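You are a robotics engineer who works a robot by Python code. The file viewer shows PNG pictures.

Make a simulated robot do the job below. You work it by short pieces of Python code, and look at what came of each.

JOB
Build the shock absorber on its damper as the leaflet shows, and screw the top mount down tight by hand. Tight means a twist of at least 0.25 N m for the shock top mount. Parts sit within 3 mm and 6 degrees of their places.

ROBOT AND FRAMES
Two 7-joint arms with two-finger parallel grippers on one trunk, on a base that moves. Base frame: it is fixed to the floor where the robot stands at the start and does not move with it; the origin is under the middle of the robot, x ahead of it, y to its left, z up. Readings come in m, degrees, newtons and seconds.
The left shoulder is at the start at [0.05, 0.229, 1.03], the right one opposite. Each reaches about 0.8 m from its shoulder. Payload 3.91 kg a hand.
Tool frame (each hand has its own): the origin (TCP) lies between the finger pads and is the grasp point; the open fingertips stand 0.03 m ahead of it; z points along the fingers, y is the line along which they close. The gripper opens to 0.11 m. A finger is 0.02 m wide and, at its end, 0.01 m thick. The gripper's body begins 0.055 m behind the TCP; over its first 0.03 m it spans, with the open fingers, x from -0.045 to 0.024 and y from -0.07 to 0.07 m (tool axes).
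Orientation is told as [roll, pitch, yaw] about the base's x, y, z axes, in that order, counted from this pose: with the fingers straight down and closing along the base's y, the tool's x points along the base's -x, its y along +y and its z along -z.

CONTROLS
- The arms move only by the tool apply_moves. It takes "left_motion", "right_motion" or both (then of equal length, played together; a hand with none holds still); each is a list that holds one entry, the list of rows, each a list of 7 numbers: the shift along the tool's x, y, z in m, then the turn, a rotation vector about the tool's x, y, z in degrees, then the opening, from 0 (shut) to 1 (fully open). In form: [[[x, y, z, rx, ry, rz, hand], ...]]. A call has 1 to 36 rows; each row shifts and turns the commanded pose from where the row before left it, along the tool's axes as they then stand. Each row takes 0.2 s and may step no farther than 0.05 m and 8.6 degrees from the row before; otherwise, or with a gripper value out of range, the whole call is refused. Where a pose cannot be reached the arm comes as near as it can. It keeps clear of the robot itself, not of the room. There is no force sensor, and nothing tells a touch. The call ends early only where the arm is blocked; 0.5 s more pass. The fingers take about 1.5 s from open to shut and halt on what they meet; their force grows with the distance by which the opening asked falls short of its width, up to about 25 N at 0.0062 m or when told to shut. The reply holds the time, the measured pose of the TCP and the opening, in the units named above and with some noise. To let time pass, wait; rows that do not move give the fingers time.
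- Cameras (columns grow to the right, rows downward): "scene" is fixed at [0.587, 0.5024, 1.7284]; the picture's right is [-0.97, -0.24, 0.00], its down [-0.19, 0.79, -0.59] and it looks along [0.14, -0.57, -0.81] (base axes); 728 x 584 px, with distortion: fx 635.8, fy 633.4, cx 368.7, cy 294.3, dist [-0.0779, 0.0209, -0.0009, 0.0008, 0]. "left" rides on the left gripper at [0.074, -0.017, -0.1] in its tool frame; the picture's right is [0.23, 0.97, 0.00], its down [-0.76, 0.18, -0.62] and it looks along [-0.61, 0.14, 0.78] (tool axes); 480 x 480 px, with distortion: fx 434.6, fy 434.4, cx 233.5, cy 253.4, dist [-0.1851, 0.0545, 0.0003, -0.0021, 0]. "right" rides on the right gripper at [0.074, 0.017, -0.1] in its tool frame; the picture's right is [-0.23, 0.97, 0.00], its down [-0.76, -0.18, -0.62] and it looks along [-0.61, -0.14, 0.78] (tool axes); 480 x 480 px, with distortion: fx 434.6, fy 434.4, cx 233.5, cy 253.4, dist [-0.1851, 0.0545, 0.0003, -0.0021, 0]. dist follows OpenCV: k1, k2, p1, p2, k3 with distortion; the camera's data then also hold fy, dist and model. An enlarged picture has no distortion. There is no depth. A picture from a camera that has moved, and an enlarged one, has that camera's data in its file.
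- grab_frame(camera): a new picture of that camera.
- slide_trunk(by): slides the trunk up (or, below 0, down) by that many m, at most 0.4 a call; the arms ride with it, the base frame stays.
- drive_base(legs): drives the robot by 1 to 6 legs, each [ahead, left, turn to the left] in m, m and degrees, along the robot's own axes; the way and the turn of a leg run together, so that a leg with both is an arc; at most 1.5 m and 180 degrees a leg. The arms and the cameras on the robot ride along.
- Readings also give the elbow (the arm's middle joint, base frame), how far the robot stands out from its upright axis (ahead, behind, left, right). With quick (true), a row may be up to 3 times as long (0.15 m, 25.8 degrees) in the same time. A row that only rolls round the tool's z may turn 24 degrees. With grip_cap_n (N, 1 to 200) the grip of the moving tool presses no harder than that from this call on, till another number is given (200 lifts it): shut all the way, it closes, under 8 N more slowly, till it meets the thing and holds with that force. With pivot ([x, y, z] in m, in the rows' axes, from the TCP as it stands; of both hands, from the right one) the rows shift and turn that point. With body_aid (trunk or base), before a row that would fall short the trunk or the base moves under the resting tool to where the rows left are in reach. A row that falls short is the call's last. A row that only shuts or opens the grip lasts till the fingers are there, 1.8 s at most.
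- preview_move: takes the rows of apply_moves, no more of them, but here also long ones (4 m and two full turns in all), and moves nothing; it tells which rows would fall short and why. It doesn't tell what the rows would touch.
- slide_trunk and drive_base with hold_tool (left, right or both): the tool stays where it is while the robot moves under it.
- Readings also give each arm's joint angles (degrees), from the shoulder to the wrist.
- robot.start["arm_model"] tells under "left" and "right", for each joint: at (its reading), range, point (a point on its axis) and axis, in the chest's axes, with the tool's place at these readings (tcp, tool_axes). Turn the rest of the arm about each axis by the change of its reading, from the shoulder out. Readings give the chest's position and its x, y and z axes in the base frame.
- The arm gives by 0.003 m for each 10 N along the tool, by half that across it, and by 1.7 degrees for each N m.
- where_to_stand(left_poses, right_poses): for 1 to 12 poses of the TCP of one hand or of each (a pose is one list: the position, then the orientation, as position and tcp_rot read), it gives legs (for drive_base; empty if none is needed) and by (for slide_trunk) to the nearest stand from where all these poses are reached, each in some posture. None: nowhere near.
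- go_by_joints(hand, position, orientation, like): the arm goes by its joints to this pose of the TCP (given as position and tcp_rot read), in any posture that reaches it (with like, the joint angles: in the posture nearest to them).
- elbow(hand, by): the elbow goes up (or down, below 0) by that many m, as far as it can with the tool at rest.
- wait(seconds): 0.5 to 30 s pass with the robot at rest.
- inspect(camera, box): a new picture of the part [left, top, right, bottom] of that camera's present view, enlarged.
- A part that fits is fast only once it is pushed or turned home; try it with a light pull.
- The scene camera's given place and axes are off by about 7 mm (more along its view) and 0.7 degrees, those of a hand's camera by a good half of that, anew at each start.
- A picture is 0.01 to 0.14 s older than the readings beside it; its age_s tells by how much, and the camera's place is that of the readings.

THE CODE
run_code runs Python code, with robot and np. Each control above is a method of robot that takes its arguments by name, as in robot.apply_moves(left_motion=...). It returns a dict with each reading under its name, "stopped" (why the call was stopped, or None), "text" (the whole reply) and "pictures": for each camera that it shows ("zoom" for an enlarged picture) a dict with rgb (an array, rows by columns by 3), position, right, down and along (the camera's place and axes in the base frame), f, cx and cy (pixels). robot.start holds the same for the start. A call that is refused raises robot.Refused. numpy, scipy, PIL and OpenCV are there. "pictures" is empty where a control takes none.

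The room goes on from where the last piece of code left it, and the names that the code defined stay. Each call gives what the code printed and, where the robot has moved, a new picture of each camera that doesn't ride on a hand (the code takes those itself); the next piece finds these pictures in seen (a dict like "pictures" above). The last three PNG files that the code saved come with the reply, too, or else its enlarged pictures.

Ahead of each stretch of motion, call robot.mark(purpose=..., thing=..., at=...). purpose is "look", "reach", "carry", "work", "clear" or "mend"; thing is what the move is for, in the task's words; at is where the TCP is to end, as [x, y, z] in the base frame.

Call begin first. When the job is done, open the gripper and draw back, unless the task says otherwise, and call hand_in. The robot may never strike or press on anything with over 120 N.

Request:
begin()

```text
The code runs in /workdir/runs/start0.
time_s: 0.0
left_position: [0.5204, 0.225, 1.1656]
left_tcp_rot: [0.0, 0.0, 0.0]
left_width: 0.11
left_joint angles: [131.1, 22.7, -106.1, 48.8, -61.5, 115.2, -152.9]
left_elbow: [0.2766, 0.3306, 1.2186]
right_position: [0.3982, -0.127, 1.1615]
right_tcp_rot: [0.0, -0.1, -0.1]
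right_width: 0.1099
right_joint angles: [130.3, 28.6, -86.2, 83.1, -54.9, 115.2, -116.2]
right_elbow: [0.2631, -0.3605, 1.213]
trunk travel left (down, up): [-0.25, 0.253]
robot x, y, heading: [0.0, -0.0005, -0.2]
stands out: [0.567, 0.295, 0.398, 0.424]
chest position: [0.001, 0.0, 1.0304]
chest axes: [[1.0, 0.0, 0.0], [0.0, 1.0, 0.0], [0.0, 0.0, 1.0]]
at 0 s; pictures: scene
```

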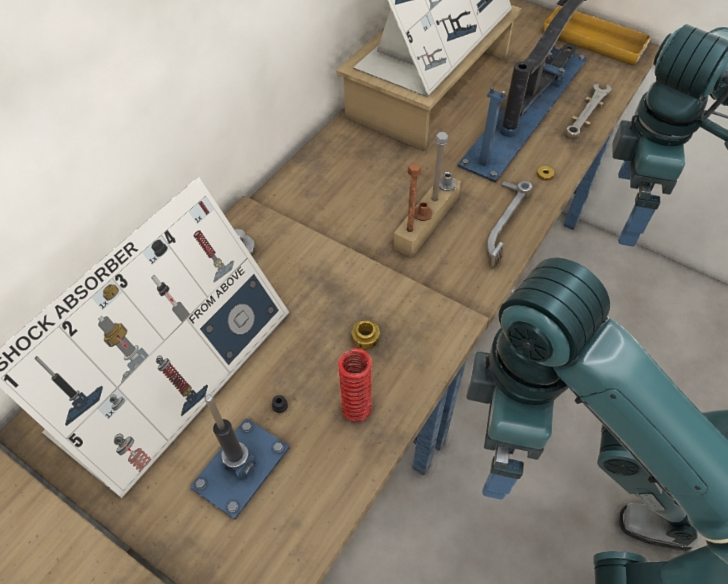

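```python
import json
print({k:v for k,v in robot.start.items() if k not in('pictures','text')})
from PIL import Image
def sv(p,name):
    Image.fromarray(p['rgb']).save(name)
z=robot.inspect(camera='scene',box=[0,170,300,500]); sv(z['pictures']['zoom'],'a.png'); print(z['text'])
z=robot.inspect(camera='scene',box=[170,300,410,530]); sv(z['pictures']['zoom'],'b.png')
z=robot.inspect(camera='scene',box=[190,190,290,290]); sv(z['pictures']['zoom'],'c.png')
```

```text
{'stopped': None, 'time_s': 0.0, 'left_position': [0.5204, 0.225, 1.1656], 'left_tcp_rot': [0.0, 0.0, 0.0], 'left_width': 0.11, 'left_joint angles': [131.1, 22.7, -106.1, 48.8, -61.5, 115.2, -152.9], 'left_elbow': [0.2766, 0.3306, 1.2186], 'right_position': [0.3982, -0.127, 1.1615], 'right_tcp_rot': [0.0, -0.1, -0.1], 'right_width': 0.1099, 'right_joint angles': [130.3, 28.6, -86.2, 83.1, -54.9, 115.2, -116.2], 'right_elbow': [0.2631, -0.3605, 1.213], 'trunk travel left (down, up)': [-0.25, 0.253], 'robot x, y, heading': [0.0, -0.0005, -0.2], 'stands out': [0.567, 0.295, 0.398, 0.424], 'chest position': [0.001, 0.0, 1.0304], 'chest axes': [[1.0, 0.0, 0.0], [0.0, 1.0, 0.0], [0.0, 0.0, 1.0]], 'arm_model': {'left': {'at': [131.11, 22.72, -106.1, 48.8, -61.46, 115.16, -152.88], 'range': [[-66.0, 170.0], [-23.0, 147.0], [-147.0, 147.0], [2.0, 144.0], [-164.0, 164.0], [-115.0, 115.0], [-172.0, 172.0]], 'point': [[0.05, 0.1646, 0.0], [0.05, 0.229, 0.0], [0.1146, 0.2649, 0.0564], [0.2747, 0.331, 0.1887], [0.3563, 0.3089, 0.2383], [0.5206, 0.2248, 0.3252], [0.5207, 0.2248, 0.2702]], 'axis': [[0.0, -1.0, 0.0], [-0.6575, 0.0, 0.7534], [-0.6949, -0.3863, -0.6065], [0.5511, 0.2557, -0.7943], [-0.8053, 0.4123, -0.426], [0.4553, 0.8903, 0.0011], [-0.0013, -0.0006, 1.0]], 'slides': [False, False, False, False, False, False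, False], 'tcp': [0.5209, 0.2249, 0.1352], 'tool_axes': [[-1.0, -0.0006, -0.0013], [-0.0006, 1.0, 0.0006], [0.0013, 0.0006, -1.0]]}, 'right': {'at': [130.25, 28.64, -86.15, 83.15, -54.91, 115.16, -116.17], 'range': [[-66.0, 170.0], [-23.0, 147.0], [-147.0, 147.0], [2.0, 144.0], [-164.0, 164.0], [-115.0, 115.0], [-172.0, 172.0]], 'point': [[0.05, -0.1646, 0.0], [0.05, -0.229, 0.0], [0.1123, -0.2736, 0.0527], [0.2641, -0.3601, 0.183], [0.3149, -0.2937, 0.2342], [0.3964, -0.128, 0.321], [0.3964, -0.128, 0.266]], 'axis': [[0.0, -1.0, 0.0], [0.6462, 0.0, -0.7632], [0.6698, -0.4793, 0.5671], [-0.6692, -0.0589, 0.7407], [0.3992, 0.8122, 0.4253], [-0.8975, 0.441, 0.0003], [-0.0002, 0.0002, -1.0]], 'slides': [False, False, False, False, False, False, False], 'tcp': [0.3963, -0.1279, 0.131], 'tool_axes': [[-1.0, 0.0, 0.0002], [0.0, 1.0, 0.0002], [-0.0002, 0.0002, -1.0]]}}}
1.70 times; it has an f, cx and cy of its own
at 0 s; pictures: a.png, b.png, c.png
```

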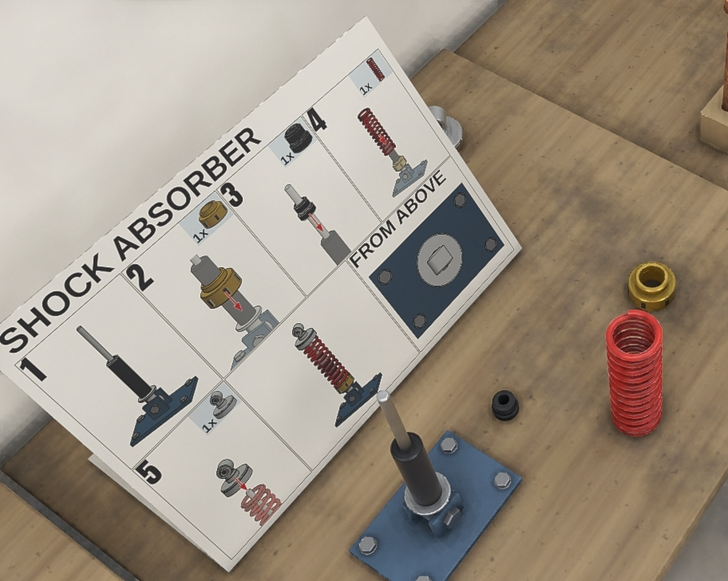

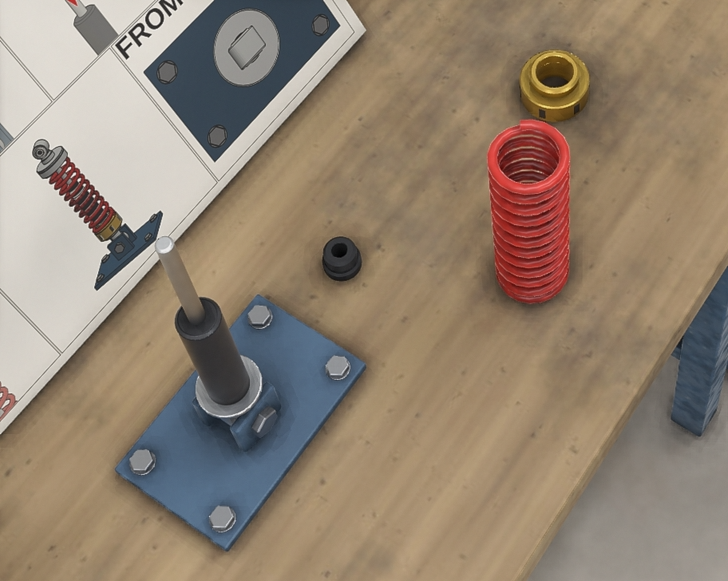

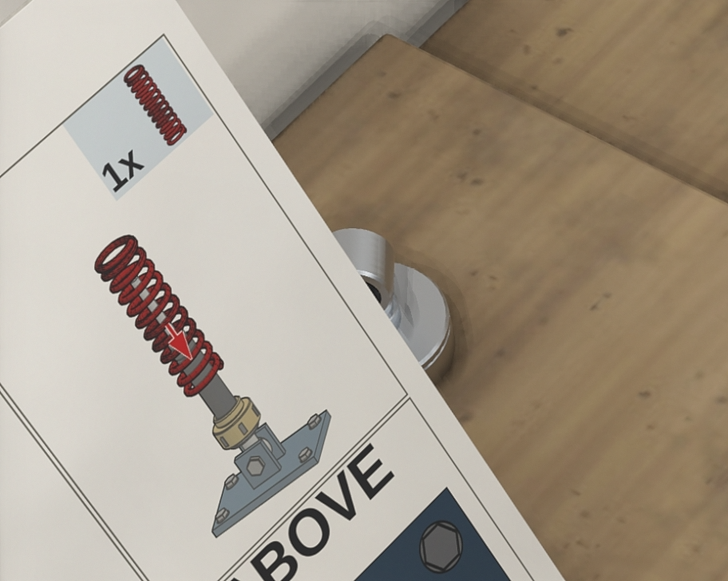

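```python
import cv2
def zoom(cam,box):
    return robot.inspect(camera=cam,box=box)['pictures']['zoom']
ims=[]
for box in ([60,260,170,390],[130,230,240,340],[60,385,170,490],[130,340,230,430]):
    ims.append(zoom('scene',box)['rgb'])
print([i.shape for i in ims])
Image.fromarray(np.vstack([np.hstack(ims[:2]),np.hstack(ims[2:])])).save('a.png')
l=robot.grab_frame(camera='left'); r=robot.grab_frame(camera='right')
print(l['pictures']['left'].keys())
Image.fromarray(np.hstack([l['pictures']['left']['rgb'],r['pictures']['right']['rgb']])).save('b.png')
for p in (l['pictures']['left'],r['pictures']['right'],robot.start['pictures']['scene']):
    print({k:v for k,v in p.items() if k!='rgb'})
```

```text
[(581, 728, 3), (581, 728, 3), (581, 728, 3), (581, 728, 3)]
dict_keys(['position', 'right', 'down', 'along', 'f', 'cx', 'cy', 'fy', 'dist', 'model', 'age_s', 'rgb'])
{'position': array([0.4461, 0.2078, 1.266 ]), 'right': array([-0.2271,  0.9739,  0.0018]), 'down': array([0.7607, 0.1763, 0.6247]), 'along': array([ 0.608 ,  0.1432, -0.7809]), 'f': 434.6, 'cx': 233.5, 'cy': 253.4, 'fy': 434.4, 'dist': array([-0.1851,  0.0545,  0.0003, -0.0021,  0.    ]), 'model': 'radial', 'age_s': 0.024}
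{'position': array([ 0.3254, -0.1106,  1.2621]), 'right': array([0.2284, 0.9735, 0.0013]), 'down': array([ 0.7612, -0.1795,  0.6232]), 'along': array([ 0.6069, -0.1413, -0.782 ]), 'f': 434.6, 'cx': 233.5, 'cy': 253.4, 'fy': 434.4, 'dist': array([-0.1851,  0.0545,  0.0003, -0.0021,  0.    ]), 'model': 'radial', 'age_s': 0.016}
{'position': array([0.587 , 0.5024, 1.7284]), 'right': array([-0.9719, -0.2354,  0.    ]), 'down': array([-0.1907,  0.7874, -0.5862]), 'along': array([ 0.138 , -0.5698, -0.8101]), 'f': 635.8, 'cx': 368.7, 'cy': 294.3, 'fy': 633.4, 'dist': array([-0.0779,  0.0209, -0.0009,  0.0008,  0.    ]), 'model': 'radial', 'age_s': 0.026}
at 0 s; pictures: a.png, b.png
```

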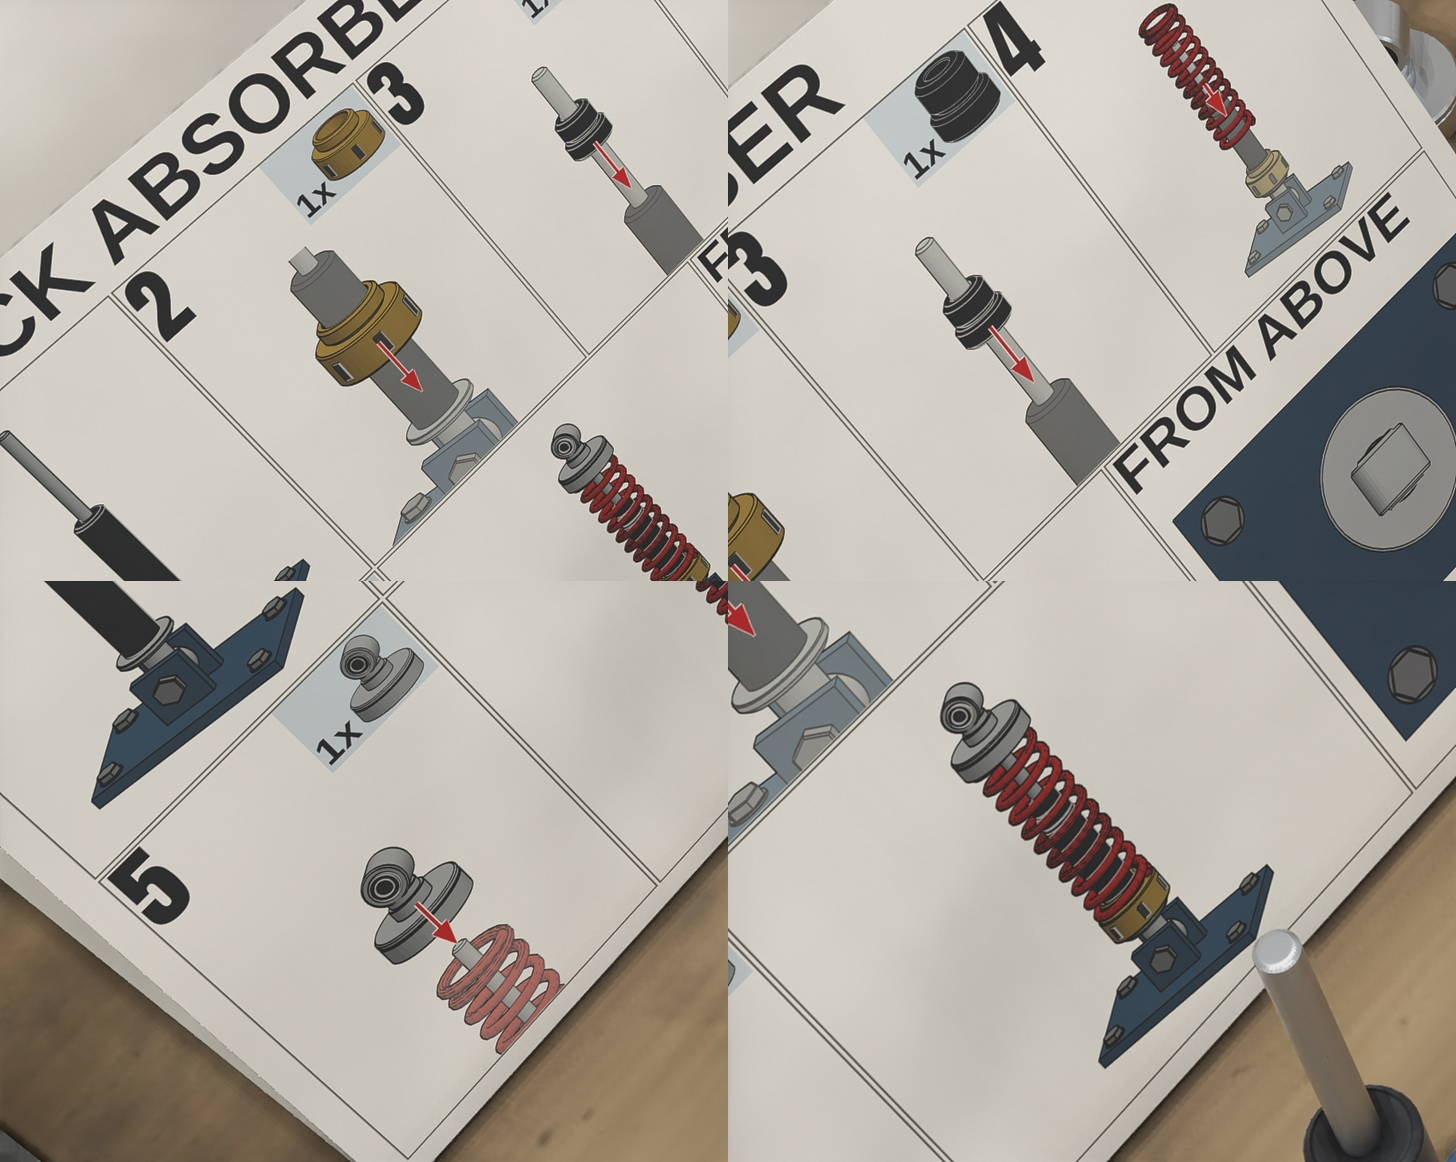

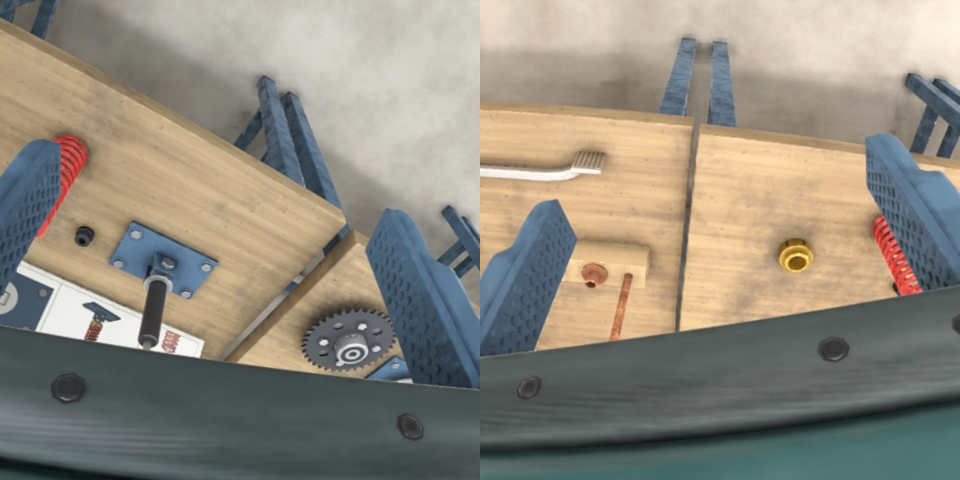

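```python
def ray(p,uv):
    uv=np.array(uv,float)
    fy=p.get('fy',p['f'])
    if 'dist' in p and p['dist'] is not None and np.any(p['dist']):
        K=np.array([[p['f'],0,p['cx']],[0,fy,p['cy']],[0,0,1]])
        n=cv2.undistortPointsIter(uv.reshape(1,1,2),K,np.array(p['dist'],float),None,None,(3,100,1e-9)).ravel()
    else:
        n=np.array([(uv[0]-p['cx'])/p['f'],(uv[1]-p['cy'])/fy])
    d=n[0]*np.array(p['right'])+n[1]*np.array(p['down'])+np.array(p['along'])
    return np.array(p['position'],float),d/np.linalg.norm(d)
def proj(p,X):
    X=np.atleast_2d(X)-np.array(p['position'])
    c=np.stack([X@p['right'],X@p['down'],X@p['along']],1)
    x=c[:,0]/c[:,2]; y=c[:,1]/c[:,2]
    if 'dist' in p and p['dist'] is not None and np.any(p['dist']):
        k1,k2,p1,p2,k3=p['dist']; r2=x*x+y*y; k=1+k1*r2+k2*r2*r2+k3*r2**3
        x,y=x*k+2*p1*x*y+p2*(r2+2*x*x), y*k+p1*(r2+2*y*y)+2*p2*x*y
    return np.stack([x*p['f']+p['cx'],y*p.get('fy',p['f'])+p['cy']],1).squeeze()
def tri(*obs):
    A=np.zeros((3,3));b=np.zeros(3);R=[]
    for p,uv in obs:
        o,d=ray(p,uv);M=np.eye(3)-np.outer(d,d);A+=M;b+=M@o;R.append((o,M))
    X=np.linalg.solve(A,b)
    return X.round(4),[round(float(np.linalg.norm(M@(X-o)))*1000,1) for o,M in R]
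def onz(p,uv,z):
    o,d=ray(p,uv);return (o+d*(z-o[2])/d[2]).round(4)
L0=zoom('left',[50,200,230,370]); R0=zoom('right',[270,200,400,310]); S0=zoom('scene',[180,380,300,525])
sv(L0,'a.png');sv(R0,'b.png');sv(S0,'c.png')
print({k:v for k,v in L0.items() if k!='rgb'})
```

```text
{'position': array([0.4461, 0.2078, 1.266 ]), 'right': array([-0.2271,  0.9739,  0.0018]), 'down': array([0.7607, 0.1763, 0.6247]), 'along': array([ 0.608 ,  0.1432, -0.7809]), 'f': 1108.2, 'cx': 488.8, 'cy': 154.9, 'age_s': 0.024}
at 0 s; pictures: a.png, b.png, c.png
```

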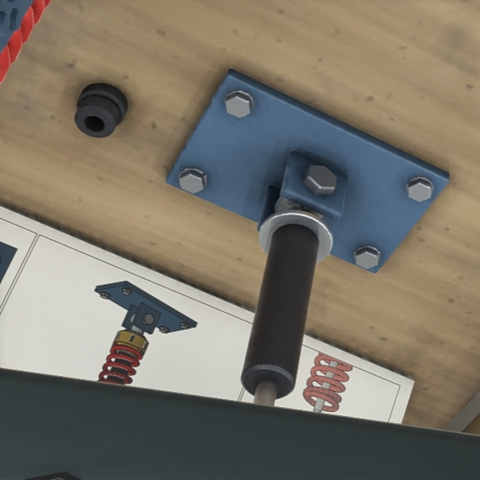

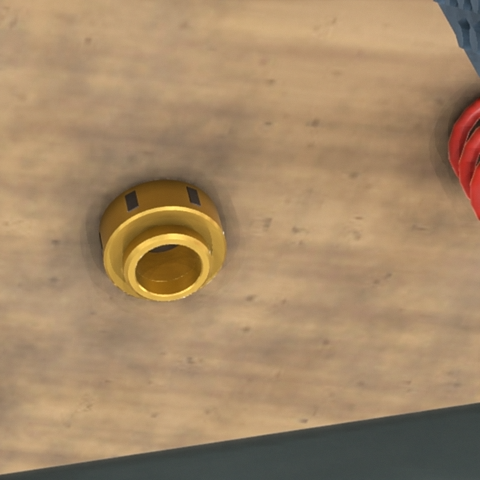

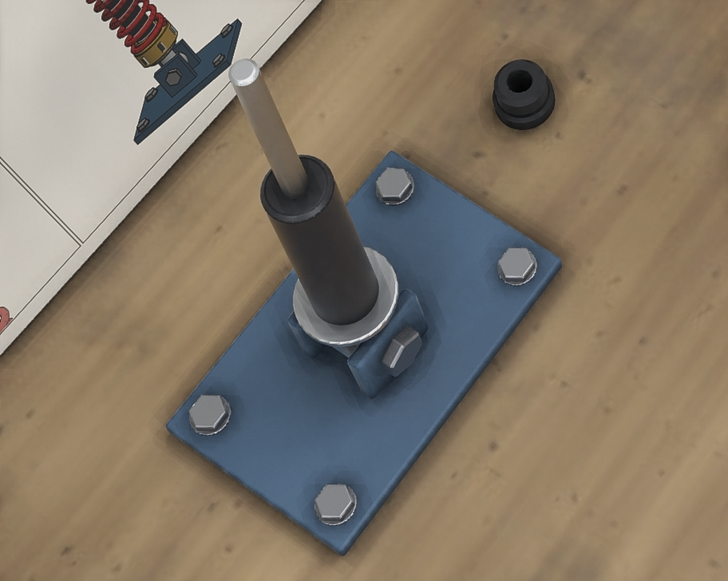

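```python
for n,a,b in [('A',(238,103),(517,264)),('B',(192,180),(394,184)),('C',(420,189),(335,502)),('D',(367,257),(209,412)),('bump',(94,124),(520,80)),('bodytop',(268,379),(297,188)),('boltside',(320,180),(404,353))]:
    print(n,tri((L0,a),(S0,b)))
S1=zoom('scene',[315,305,405,430]); sv(S1,'a.png')
Lf=l['pictures']['left'];Rf=r['pictures']['right'];Sf=robot.start['pictures']['scene']
S2=zoom('scene',[335,310,395,355]); sv(S2,'b.png')
S3=zoom('scene',[250,380,310,425]); sv(S3,'c.png')
```

```text
A (array([0.8173, 0.1582, 0.7821]), [1.6, 1.6])
B (array([0.877 , 0.1376, 0.7829]), [1.5, 1.5])
C (array([0.8545, 0.265 , 0.7825]), [1.6, 1.6])
D (array([0.9142, 0.244 , 0.7829]), [1.6, 1.6])
bump (array([0.838 , 0.0864, 0.7959]), [1.4, 1.4])
bodytop (array([0.8662, 0.2011, 0.924 ]), [1.5, 1.5])
boltside (array([0.8441, 0.209 , 0.8013]), [2.3, 2.3])
at 0 s; pictures: a.png, b.png, c.png
```

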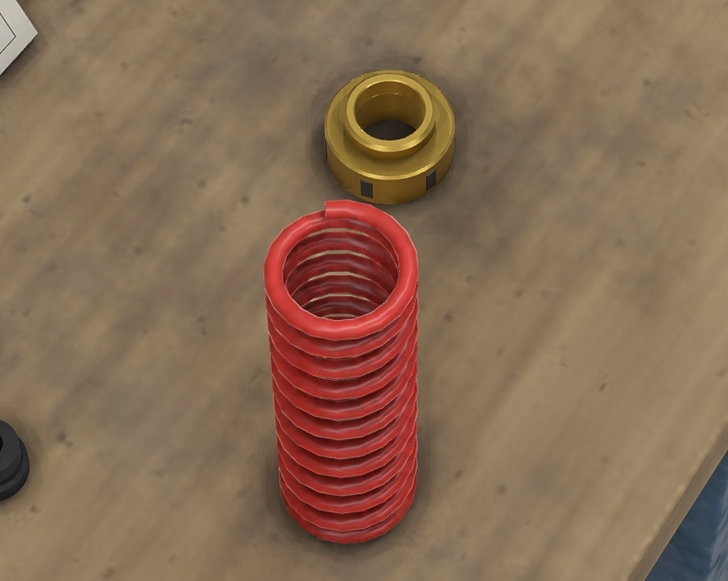

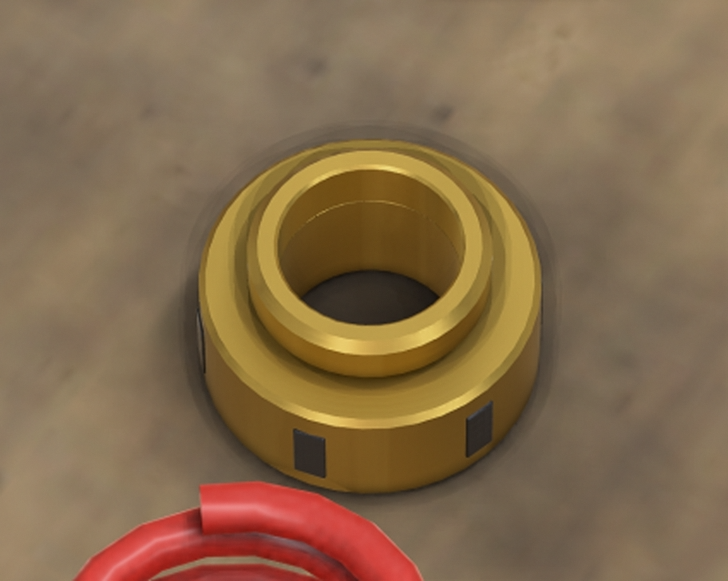

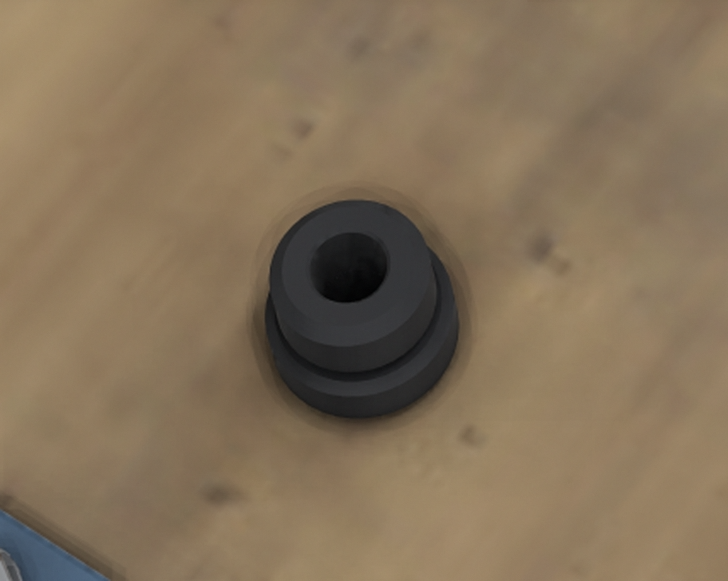

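```python
print('seat top',tri((R0,(166,269)),(S2,(371,247))))
def hit_axis(p,uv,xy):
    o,d=ray(p,uv); t=((np.array(xy)-o[:2])@d[:2])/(d[:2]@d[:2]); return (o+t*d).round(4)
ax=onz(S0,(297,188),0.924)[:2]; print('ax scene',ax)
print('rod top',hit_axis(S0,(244,72),ax))
print('flange',hit_axis(S0,(346,294),ax))
def width(p,uv1,uv2,X):
    d=(np.array(X)-p['position'])@p['along']; return np.linalg.norm(np.array(uv1)-np.array(uv2))/p['f']*d
st=[0.70,-0.0,0.8]
X=tri((R0,(166,269)),(S2,(371,247)))[0]
print('seat OD',width(S2,(198,285),(541,285),X-[0,0,.01]),'ID',width(S2,(277,247),(466,247),X),'boss',width(S2,(248,255),(493,255),X))
B=np.array([0.838,0.0864,0.7959])
print('bump top OD',width(S3,(269,275),(437,275),B),'ID',width(S3,(310,267),(388,267),B),'low',width(S3,(265,320),(459,320),B-[0,0,.015]))
print('body',width(S0,(262,200),(333,177),[.866,.2,.924]),'rod',width(S0,(229,76),(260,67),[.866,.2,.99]),'flange',width(S0,(293,298),(399,290),[.866,.2,.83]))
# spring
for z in (0.765,0.77,0.775):
    b=onz(S1,(348,483),z+0.003); print('spring base',b, hit_axis(S1,(341,268),b[:2]))
print('spring OD',width(S1,(264,268),(418,268),[.73,.1,.9]),'ID',width(S1,(283,268),(399,268),[.73,.1,.9]))
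for n,uv in dict(tblcorner=(488,320),tbledge=(330,580),backcorner=(246,196),lbl=(123,497),lbr=(288,313),mount=(240,243)).items():
    print(n,onz(Sf,uv,0.77))
for n,uv in dict(ltop=(199,178)).items():
    print(n,[onz(Sf,uv,z) for z in (.9,.95,1.0,1.05)])
```

```text
seat top (array([ 0.7353, -0.0843,  0.7898]), [1.1, 1.1])
ax scene [0.8655 0.2026]
rod top [0.8656 0.2027 1.0134]
flange [0.8653 0.2024 0.8263]
seat OD 0.05001196554293502 ID 0.027358861281235804 boss 0.03546519054975011
bump top OD 0.02262052574035474 ID 0.010502386950878986 low 0.0264303617807842
body 0.026064805452362037 rod 0.010574663709271244 flange 0.04040287741292842
spring base [0.7148 0.0602 0.768 ] [0.7147 0.0602 0.9223]
spring base [0.7142 0.0625 0.773 ] [0.714  0.0624 0.9264]
spring base [0.7135 0.0648 0.778 ] [0.7133 0.0647 0.9306]
spring OD 0.04836394547068059 ID 0.03642998489999317
tblcorner [ 0.5266 -0.1665  0.77  ]
tbledge [0.6854 0.3302 0.77  ]
backcorner [ 1.062  -0.3602  0.77  ]
lbl [1.0264 0.2924 0.77  ]
lbr [ 0.8834 -0.0959  0.77  ]
mount [ 1.0282 -0.2341  0.77  ]
ltop [array([ 1.1005, -0.2675,  0.9   ]), array([ 1.0695, -0.2211,  0.95  ]), array([ 1.0385, -0.1746,  1.    ]), array([ 1.0075, -0.1281,  1.05  ])]
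at 0 s; pictures: none, as the robot has not moved
```

```python
S4=zoom('scene',[390,330,728,584]); sv(S4,'a.png')
for n,uv in dict(leg1=(422,470),leg2=(440,445),leg3=(573,227)).items(): print(n,onz(Sf,uv,0))
for n,uv in dict(foot=(620,515),foot2=(640,545),foot3=(690,545)).items(): print(n,onz(Sf,uv,0.05),onz(Sf,uv,0.15))
for n,uv in dict(l1=(265,78),l2=(290,95)).items(): print(n,onz(Lf,uv,0))
for n,uv in dict(l1=(208,40),l2=(240,44),l3=(432,77)).items(): print(n,onz(Rf,uv,0))
for n,uv in dict(e1=(0,20),e2=(345,222),e3=(200,138)).items(): print(n,onz(Lf,uv,0.77))
for n,uv in dict(e1=(222,132),e2=(380,165)).items(): print(n,onz(Rf,uv,0.77))
S5=zoom('scene',[215,215,275,265]); sv(S5,'b.png')
S6=zoom('scene',[185,265,295,375]); sv(S6,'c.png')
```

```text
leg1 [ 0.5919 -0.1537 -0.    ]
leg2 [ 0.5557 -0.2394  0.    ]
leg3 [ 0.2254 -1.1865  0.    ]
foot [ 0.0566 -0.1308  0.05  ] [ 0.0882 -0.0931  0.15  ]
foot2 [ 0.0032 -0.0625  0.05  ] [ 0.038  -0.0288  0.15  ]
foot3 [-0.126  -0.0905  0.05  ] [-0.0836 -0.0552  0.15  ]
l1 [0.7786 0.3816 0.    ]
l2 [0.81   0.4668 0.    ]
l1 [ 0.5554 -0.2344  0.    ]
l2 [ 0.5864 -0.1509  0.    ]
l3 [0.7877 0.3894 0.    ]
e1 [ 0.5697 -0.0254  0.77  ]
e2 [0.7421 0.4383 0.77  ]
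e3 [0.6659 0.2181 0.77  ]
e1 [ 0.5229 -0.1703  0.77  ]
e2 [0.6094 0.0163 0.77  ]
at 0 s; pictures: a.png, b.png, c.png
```

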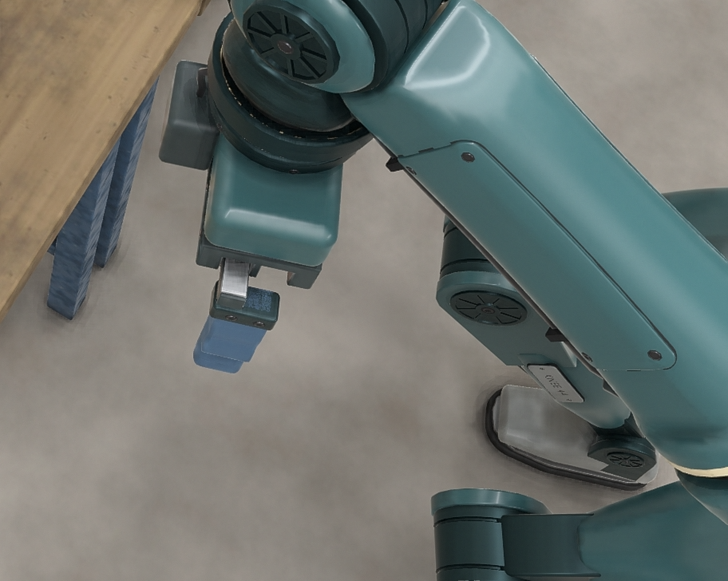

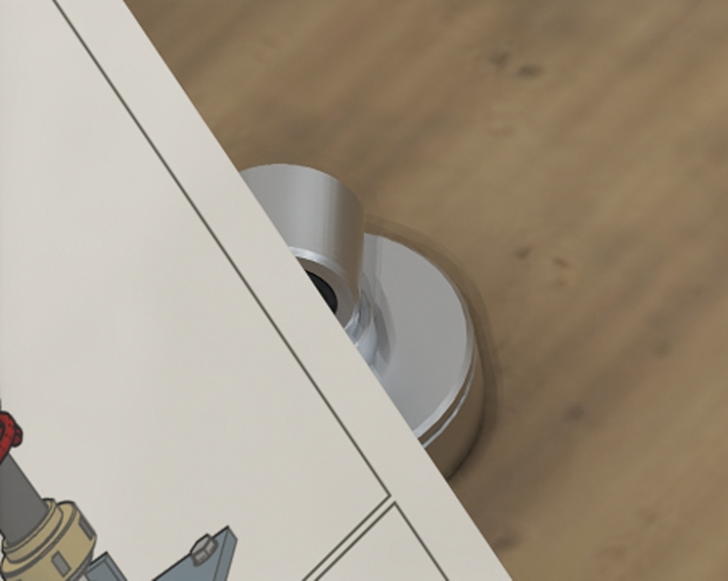

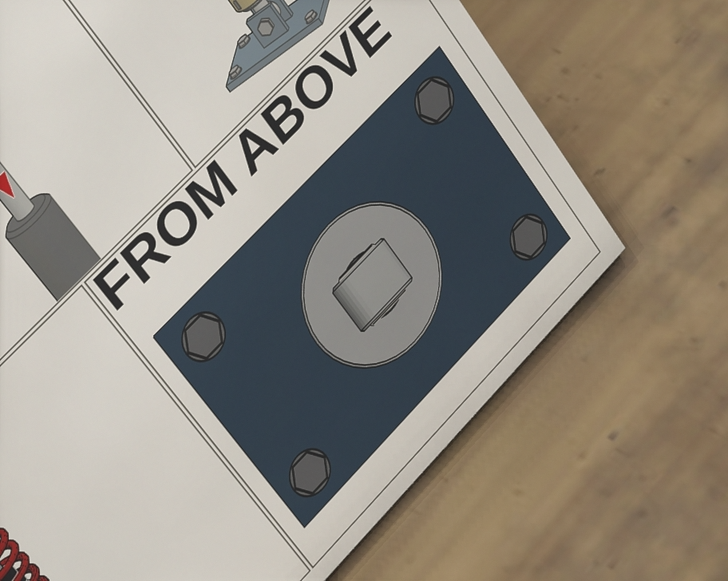

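```python
from scipy.spatial.transform import Rotation as Rot
from scipy.optimize import least_squares
AM=robot.start['arm_model']
R00=np.diag([-1.,1,-1])
def rpy2R(rpy): return Rot.from_euler('xyz',rpy,degrees=True).as_matrix()@R00
def R2rpy(R): return Rot.from_matrix(R@R00.T).as_euler('xyz',degrees=True)
def Rz(a): return Rot.from_euler('z',a,degrees=True).as_matrix()
def toolR(az,tilt):
    # fingers point toward azimuth az, tilted from straight down by tilt, camera on top / on the az side
    a=np.radians(az);t=np.radians(tilt)
    h=np.array([np.cos(a),np.sin(a),0]);up=np.array([0,0,1.])
    z=h*np.sin(t)-up*np.cos(t); x=h*np.cos(t)+up*np.sin(t); y=np.cross(z,x)
    return np.stack([x,y,z],1)
def fk(hand,q):
    m=AM[hand];R=np.eye(3);p=np.zeros(3);pts=[]
    for i in range(7):
        pt=np.array(m['point'][i]);pts.append(R@pt+p)
        Ri=Rot.from_rotvec(np.radians(q[i]-m['at'][i])*np.array(m['axis'][i])/np.linalg.norm(m['axis'][i])).as_matrix()
        p=p+R@(pt-Ri@pt);R=R@Ri
    return R@np.array(m['tcp'])+p,R@np.array(m['tool_axes']).T,pts
def ik(hand,P,R,stand,q0=None,w=0.02):
    x,y,th,zc=stand
    Pc=Rz(-th)@(np.array(P)-[x,y,zc]);Rc=Rz(-th)@R
    rg=np.array(AM[hand]['range']);mid=rg.mean(1);half=(rg[:,1]-rg[:,0])/2
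    def f(q):
        p,Rr,_=fk(hand,q)
        return np.r_[(p-Pc)*100,Rot.from_matrix(Rr@Rc.T).as_rotvec()*20,w*((q-mid)/half)**2*3]
    best=None
    for s in ([q0] if q0 is not None else [[40,30,0,90,0,0,0],[90,30,-60,80,-50,70,0],[20,40,40,100,60,30,60]]):
        o=least_squares(f,np.clip(s,rg[:,0]+.1,rg[:,1]-.1),bounds=(rg[:,0],rg[:,1]),max_nfev=80)
        if best is None or o.cost<best.cost: best=o
    p,Rr,pts=fk(hand,best.x)
    return best.x.round(0),round(np.linalg.norm(best.fun[:6]),2),(Rz(th)@pts[3]+[x,y,zc]).round(2)
print(R2rpy(toolR(30,60)))
def tg(part,az,t,zt):
    R=toolR(az,t);return np.array([part[0],part[1],zt])-R[:,2]*0.018,R
for stand in [(0.25,0.05,0,1.03),(0.28,0.10,-10,1.03),(0.25,0.05,0,1.13)]:
    print(stand)
    for n,(P,R) in dict(seat=tg((.735,-.084),20,60,.78),d_hi=tg((.866,.202),25,60,1.04),d_lo=tg((.866,.202),25,60,.835),bump=tg((.838,.086),10,60,.785),spr=tg((.714,.062),25,60,.89),sprhi=tg((.866,.202),25,60,1.16)).items():
        print('  ',n,*ik('right',P,R,stand))
```

```text
[-1.27222187e-14  6.00000000e+01 -1.50000000e+02]
(0.25, 0.05, 0, 1.03)
   seat [  50.   55.  -78.  128.    5.  -55. -109.] 0.0 [ 0.45 -0.42  0.91]
   d_hi [ 103.   -1.  -86.   72.   52.  -60. -120.] 0.0 [ 0.6  -0.15  1.1 ]
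   d_lo [  81.   -1.  -95.   73. -155.   52.   74.] 0.0 [ 0.61 -0.16  0.98]
   bump [  65.   14.  -86.   92.    8.  -70. -101.] 0.0 [ 0.58 -0.23  0.9 ]
   spr [ 84.  29. -92. 128.  24. -76. -97.] 0.0 [ 0.58 -0.31  1.  ]
   sprhi [ 119.   -6.  -88.   56. -106.   60.   47.] 0.0 [ 0.57 -0.13  1.18]
(0.28, 0.1, -10, 1.03)
   seat [  14.   35.  -33.  126. -160.   56.   21.] 0.0 [ 0.34 -0.31  0.78]
   d_hi [ 105.   -3.  -86.   77.   55.  -57. -121.] 0.0 [ 0.59 -0.15  1.11]
   d_lo [  78.   -3.  -92.   79. -156.   51.   69.] 0.0 [ 0.59 -0.15  0.96]
   bump [  83.    9. -109.   96. -164.   63.   97.] 0.0 [ 0.59 -0.22  0.99]
   spr [  84.   29.  -93.  131.   24.  -70. -101.] 0.0 [ 0.54 -0.31  1.  ]
   sprhi [ 120.   -6.  -86.   63. -103.   57.   46.] 0.0 [ 0.56 -0.13  1.19]
(0.25, 0.05, 0, 1.13)
   seat [  36.   50.  -76.  115.  -12.  -45. -104.] 0.0 [ 0.43 -0.4   0.96]
   d_hi [  91.    0.  -89.   76.   38.  -58. -113.] 0.0 [ 0.61 -0.16  1.14]
   d_lo [  76.   -5. -108.   63. -164.   43.   89.] 0.0 [ 0.6  -0.13  1.05]
   bump [  35.    5.  -59.   80.  -17.  -56. -120.] 0.0 [ 0.49 -0.19  0.88]
   spr [  59.   30.  -87.  122.    3.  -71. -106.] 0.0 [ 0.54 -0.31  0.99]
   sprhi [ 105.   -1.  -85.   70.   55.  -61. -122.] 0.0 [ 0.6  -0.15  1.21]
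at 0 s; pictures: none, as the robot has not moved
```

```python
for stand in [(0.18,0.0,0,1.03),(0.2,-0.06,0,1.03),(0.2,-0.06,0,1.1),(0.2,-0.03,-10,1.08)]:
    print(stand)
    q=[60,25,-50,90,-80,60,0]
    for n,(P,R) in dict(seat=tg((.735,-.084),-25,58,.78),d_hi=tg((.866,.202),-5,58,1.04),d_lo=tg((.866,.202),-5,58,.835),bump=tg((.838,.086),-50,58,.785),spr=tg((.714,.062),-20,58,.89),sprhi=tg((.866,.202),-5,58,1.16)).items():
        r_=ik('left',P,R,stand,q0=q); q=r_[0]
        print('  ',n,*r_)
for stand in [(0.38,0.04,10,1.1),(0.40,0.03,0,1.1),(0.36,0.03,20,1.1)]:
    print(stand)
    for n,P,az in (('mount',(1.02,-.22,.82),-90),('damper',(.866,.202,1.07),90)):
        print('  ',n,*ik('right',P,toolR(az,0),stand,q0=[100,28,-86,50,-55,90,0]))
for z in (.35,.4,.45,.5,.55): print(onz(S4,(490,305),z),onz(S4,(445,300),z), onz(S4,(440,500),z))
```

```text
(0.18, 0.0, 0, 1.03)
   seat [  76.   13.  -99.   95. -164.   58.   83.] 0.0 [0.53 0.28 0.95]
   d_hi [  92.   39.  -71.   85. -128.   66.   43.] 0.0 [0.48 0.41 1.04]
   d_lo [  68.   40.  -73.   88. -151.   50.   56.] 0.0 [0.46 0.41 0.94]
   bump [ 65.  34. -72.  74. -89.  31. -26.] 0.0 [0.47 0.39 0.92]
   spr [  75.   40.  -79.  121. -151.   69.   67.] 0.0 [0.47 0.41 0.97]
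   sprhi [ 114.   33.  -83.   71. -110.   67.   36.] 0.0 [0.48 0.38 1.14]
(0.2, -0.06, 0, 1.03)
   seat [  96.   17. -123.  107. -164.   53.  107.] 0.25 [0.55 0.24 1.05]
   d_hi [ 104.   50.  -89.   90. -118.   56.   44.] 0.0 [0.46 0.39 1.08]
   d_lo [  62.   49.  -66.   92. -148.   48.   49.] 0.0 [0.45 0.39 0.94]
   bump [ 60.  43. -68.  79. -84.  33. -33.] 0.0 [0.46 0.37 0.92]
   spr [  64.   51.  -67.  128. -149.   67.   58.] 0.0 [0.44 0.4  0.94]
   sprhi [ 111.   43.  -78.   76. -109.   69.   31.] 0.0 [0.47 0.36 1.12]
(0.2, -0.06, 0, 1.1)
   seat [ 104.   -5. -147.   98. -164.   49.  137.] 1.88 [0.55 0.13 1.16]
   d_hi [ 113.   50. -113.   94. -123.   42.   59.] 0.0 [0.45 0.4  1.18]
   d_lo [  51.   45.  -60.   87. -156.   42.   49.] 0.0 [0.44 0.38 0.96]
   bump [ 53.  39. -67.  71. -78.  29. -46.] 0.0 [0.46 0.35 0.96]
   spr [  48.   49.  -63.  125. -161.   61.   56.] 0.0 [0.42 0.39 0.96]
   sprhi [  97.   46.  -69.   86. -119.   68.   35.] 0.0 [0.48 0.38 1.14]
(0.2, -0.03, -10, 1.08)
   seat [ 106.    4. -147.  106. -164.   57.  139.] 1.07 [0.59 0.14 1.15]
   d_hi [  92.   65.  -79.  104. -129.   61.   52.] 0.0 [0.48 0.43 1.09]
   d_lo [  44.   58.  -54.  100. -159.   48.   58.] 0.0 [0.46 0.41 0.96]
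   bump [ 48.  53. -62.  86. -91.  25. -27.] 0.0 [0.48 0.39 0.95]
   spr [  42.   56.  -55.  133. -163.   70.   61.] 0.0 [0.46 0.41 0.95]
   sprhi [ 103.   58.  -73.   94. -118.   73.   40.] 0.0 [0.5  0.41 1.13]
(0.38, 0.04, 10, 1.1)
   mount [ 82.  41. -92.  55. -91.  80. 114.] 0.0 [ 0.74 -0.32  1.06]
   damper [112.  -8. -96.  49. -67.  97. -22.] 0.0 [ 0.74 -0.07  1.21]
(0.4, 0.03, 0, 1.1)
   mount [ 83.  25. -94.  46. -90.  80. 111.] 0.0 [ 0.74 -0.31  1.06]
   damper [111. -23. -90.  38. -71.  99. -27.] 0.74 [ 0.71 -0.06  1.2 ]
(0.36, 0.03, 20, 1.1)
   mount [ 78.  55. -88.  61. -92.  80. 116.] 0.0 [ 0.75 -0.33  1.06]
   damper [113.   5. -99.  57. -67.  97. -18.] 0.0 [ 0.76 -0.08  1.22]
[ 0.1485 -0.1329  0.35  ] [ 0.1957 -0.1272  0.35  ] [0.1957 0.0828 0.35  ]
[ 0.1644 -0.1098  0.4   ] [ 0.2099 -0.1043  0.4   ] [0.2099 0.098  0.4   ]
[ 0.1803 -0.0868  0.45  ] [ 0.2241 -0.0815  0.45  ] [0.2241 0.1132 0.45  ]
[ 0.1962 -0.0638  0.5   ] [ 0.2383 -0.0587  0.5   ] [0.2383 0.1285 0.5   ]
[ 0.2121 -0.0407  0.55  ] [ 0.2525 -0.0358  0.55  ] [0.2525 0.1437 0.55  ]
at 0 s; pictures: none, as the robot has not moved
```

```python
def pose(hand,rd=None):
    rd=rd or LAST
    return np.array(rd[hand+'_position'],float),rpy2R(rd[hand+'_tcp_rot'])
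LAST=robot.start
def draw(p,pts=(),curves=(),name=None,scale=1):
    im=np.ascontiguousarray(p['rgb'].copy())
    if scale!=1: im=cv2.resize(im,None,fx=scale,fy=scale,interpolation=cv2.INTER_CUBIC)
    for c in curves:
        col=(0,255,0)
        if isinstance(c,tuple): c,col=c
        uv=(proj(p,c)+.5)*scale-.5
        cv2.polylines(im,[np.round(uv*16).astype(np.int32)],False,col,1,cv2.LINE_AA,4)
    for X in pts:
        uv=(proj(p,X)+.5)*scale-.5; cv2.circle(im,tuple(int(v) for v in np.round(uv*16)),32,(255,0,255),-1,cv2.LINE_AA,4)
    if name: Image.fromarray(im).save(name)
    return im
P,R=pose('left')
G=zoom('scene',[440,250,640,510])
def rect(x0,x1,y0,y1,z): return np.array([P+R@np.array(v) for v in [(x0,y0,z),(x1,y0,z),(x1,y1,z),(x0,y1,z),(x0,y0,z)]])
draw(G,[P,P+R@[0.074,-0.017,-0.1],P+R@[0,0,-.19]],[rect(-.045,.024,-.07,.07,-.055),(rect(-.01,.01,-.065,.065,.03),(255,255,0)),(rect(-.075,.075,-.03,.03,-.11),(255,0,0)),(rect(-.075,.075,-.03,.03,-.15),(0,0,255))],'a.png',2)
G2=zoom('scene',[590,20,728,250])
P,R=pose('right')
draw(G2,[P,P+R@[0.074,0.017,-0.1],P+R@[0,0,-.19]],[rect(-.045,.024,-.07,.07,-.055),(rect(-.01,.01,-.065,.065,.03),(255,255,0)),(rect(-.075,.075,-.03,.03,-.11),(255,0,0)),(rect(-.075,.075,-.03,.03,-.15),(0,0,255))],'b.png',2)
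```

```text
at 0 s; pictures: a.png, b.png
```

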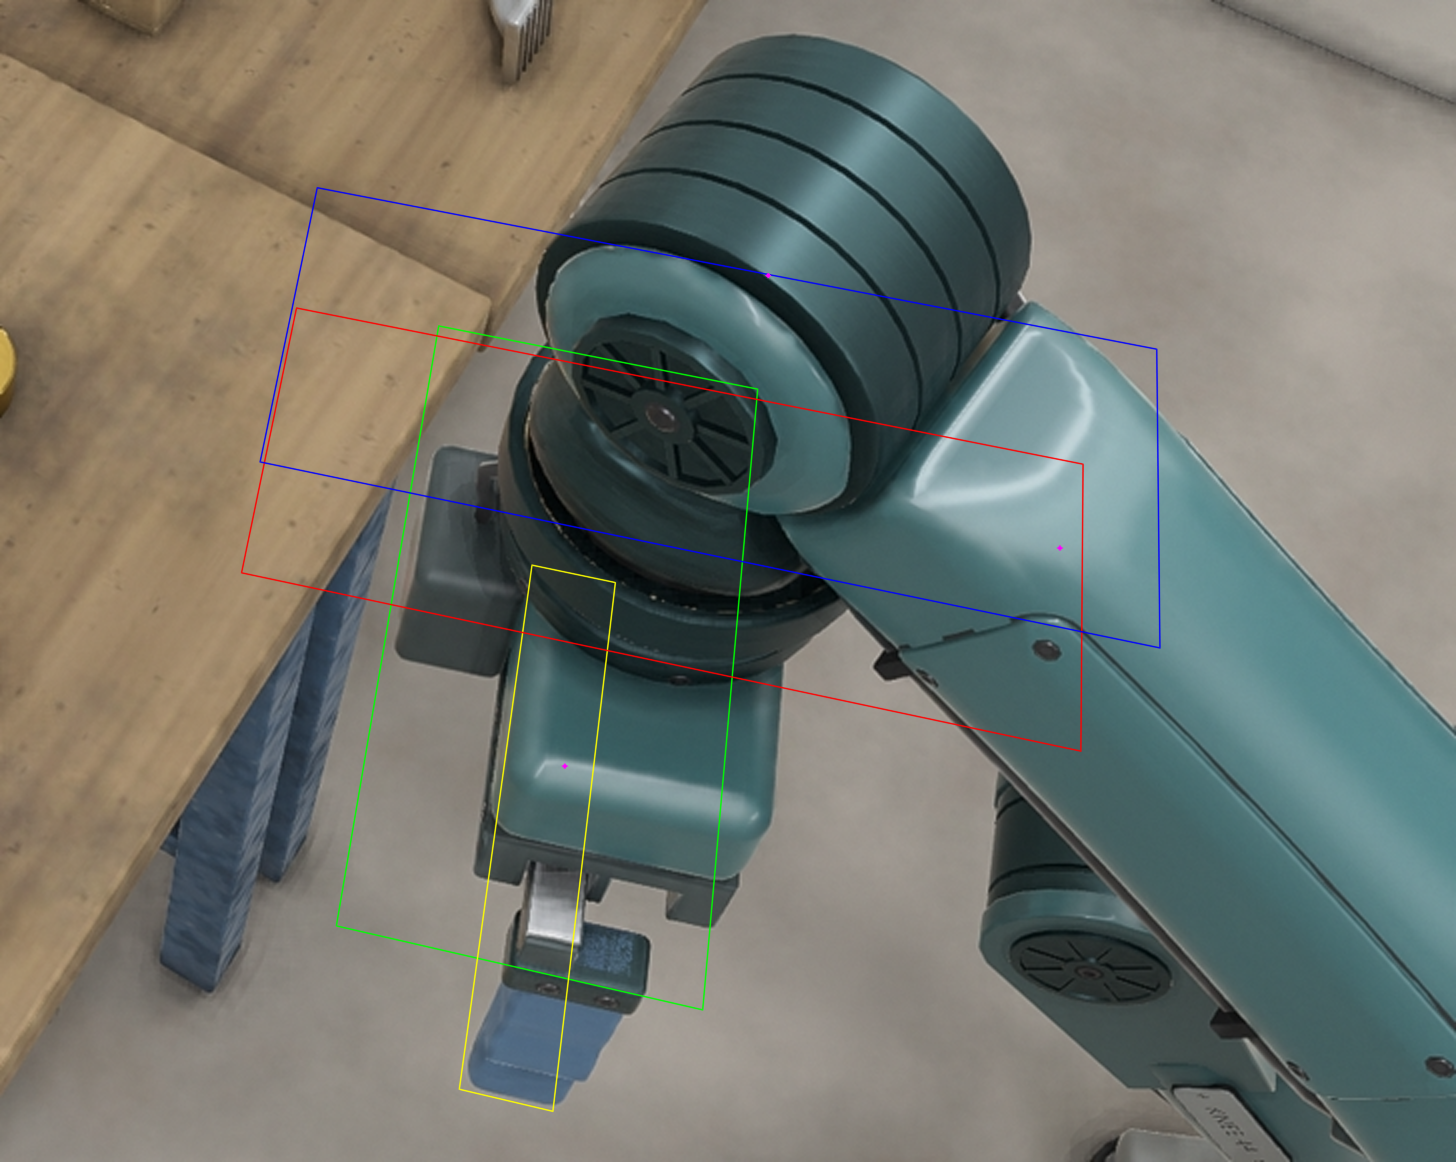

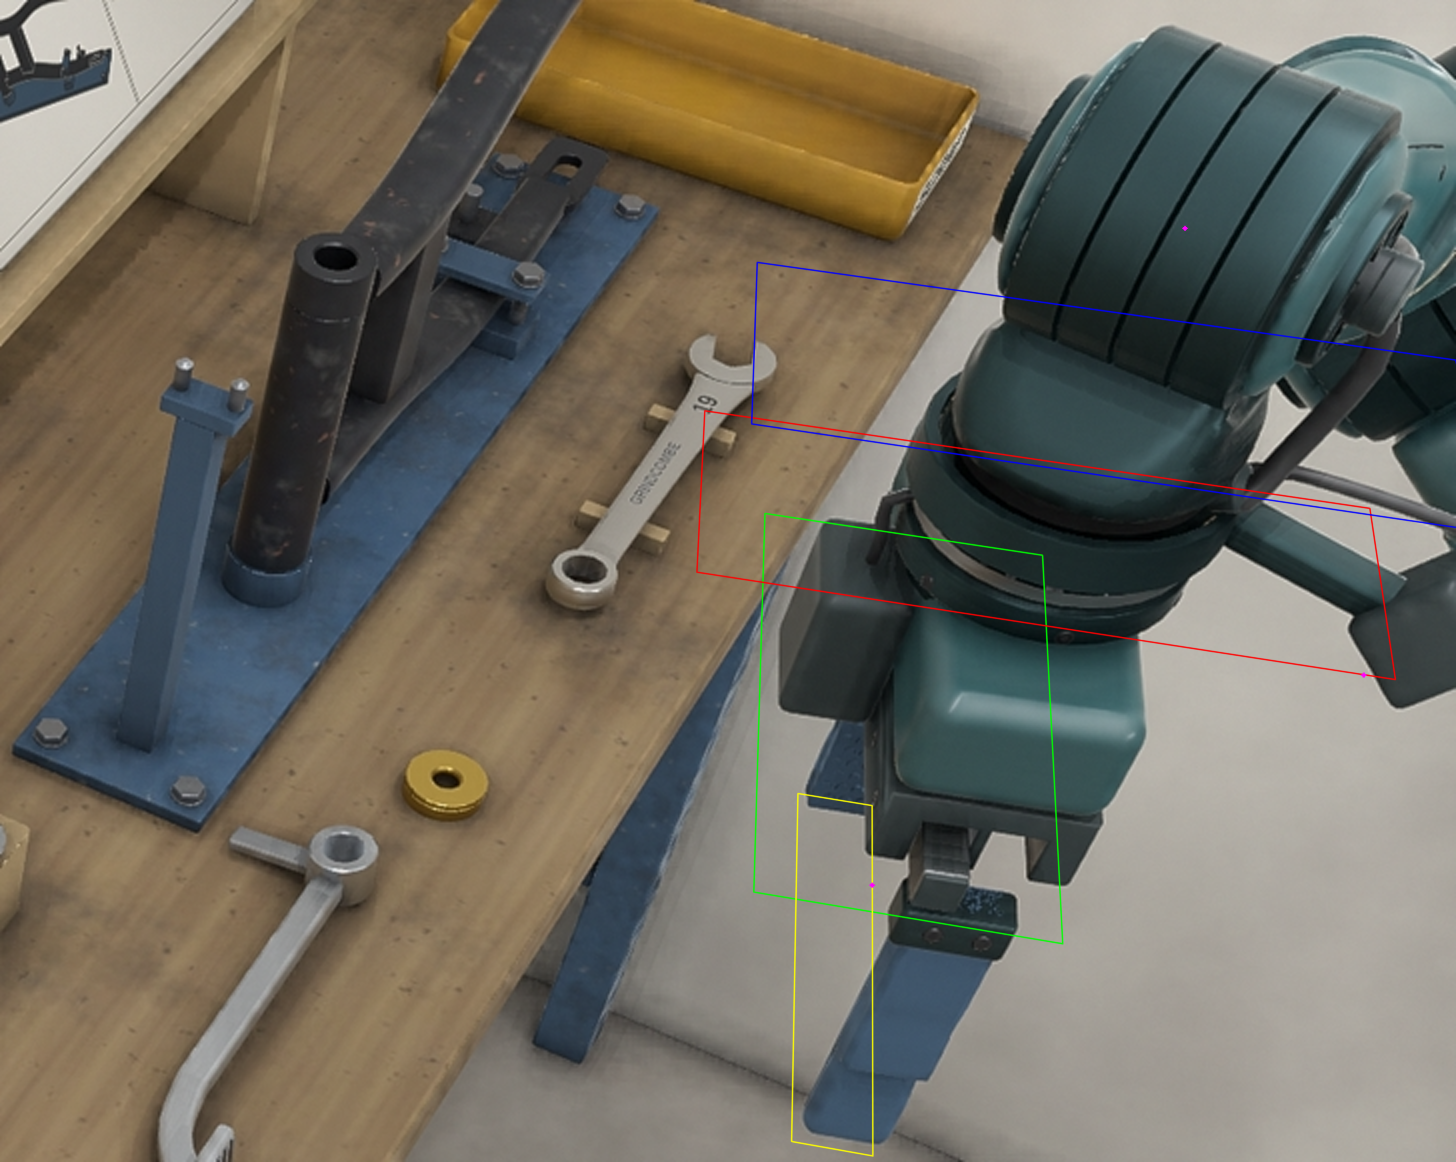

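```python
LOG=[]
def upd(rd):
    global LAST
    LAST=rd
    print('t',rd['time_s'],'stopped',rd['stopped'])
    for h in ('left','right'):
        print(' ',h,rd[h+'_position'],rd[h+'_tcp_rot'],rd[h+'_width'],rd[h+'_joint angles'],'elb',rd[h+'_elbow'])
    return rd
LA=zoom('left',[0,100,260,360]); RA=zoom('right',[180,100,440,360])
robot.mark(purpose='reach',thing='spring seat',at=[0.70,0.225,1.166])
rd=upd(robot.drive_base(legs=[[0.18,0,0]])); print(rd['text'])
L1f=robot.grab_frame(camera='left')['pictures']['left'];R1f=robot.grab_frame(camera='right')['pictures']['right']
Image.fromarray(np.hstack([L1f['rgb'],R1f['rgb']])).save('a.png')
```

```text
t 1.8 stopped None
  left [0.701, 0.2238, 1.1647] [0.0, 0.0, -0.1] 0.11 [131.1, 22.7, -106.1, 48.8, -61.5, 115.2, -152.9] elb [0.4544, 0.3304, 1.2196]
  right [0.5756, -0.1288, 1.16] [0.0, -0.1, -0.2] 0.1099 [130.3, 28.6, -86.2, 83.2, -54.9, 115.2, -116.2] elb [0.4431, -0.3614, 1.2123]
time_s: 1.8
left_position: [0.701, 0.2238, 1.1647]
left_tcp_rot: [0.0, 0.0, -0.1]
left_width: 0.11
left_joint angles: [131.1, 22.7, -106.1, 48.8, -61.5, 115.2, -152.9]
left_elbow: [0.4544, 0.3304, 1.2196]
right_position: [0.5756, -0.1288, 1.16]
right_tcp_rot: [0.0, -0.1, -0.2]
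right_width: 0.1099
right_joint angles: [130.3, 28.6, -86.2, 83.2, -54.9, 115.2, -116.2]
right_elbow: [0.4431, -0.3614, 1.2123]
trunk travel left (down, up): [-0.25, 0.253]
robot x, y, heading: [0.1813, 0.0009, -0.4]
stands out: [0.567, 0.295, 0.398, 0.424]
chest position: [0.1806, 0.0004, 1.0291]
chest axes: [[1.0, -0.0021, -0.0002], [0.0021, 1.0, 0.0], [0.0002, 0.0, 1.0]]
at 2 s; pictures: scene, a.png
```

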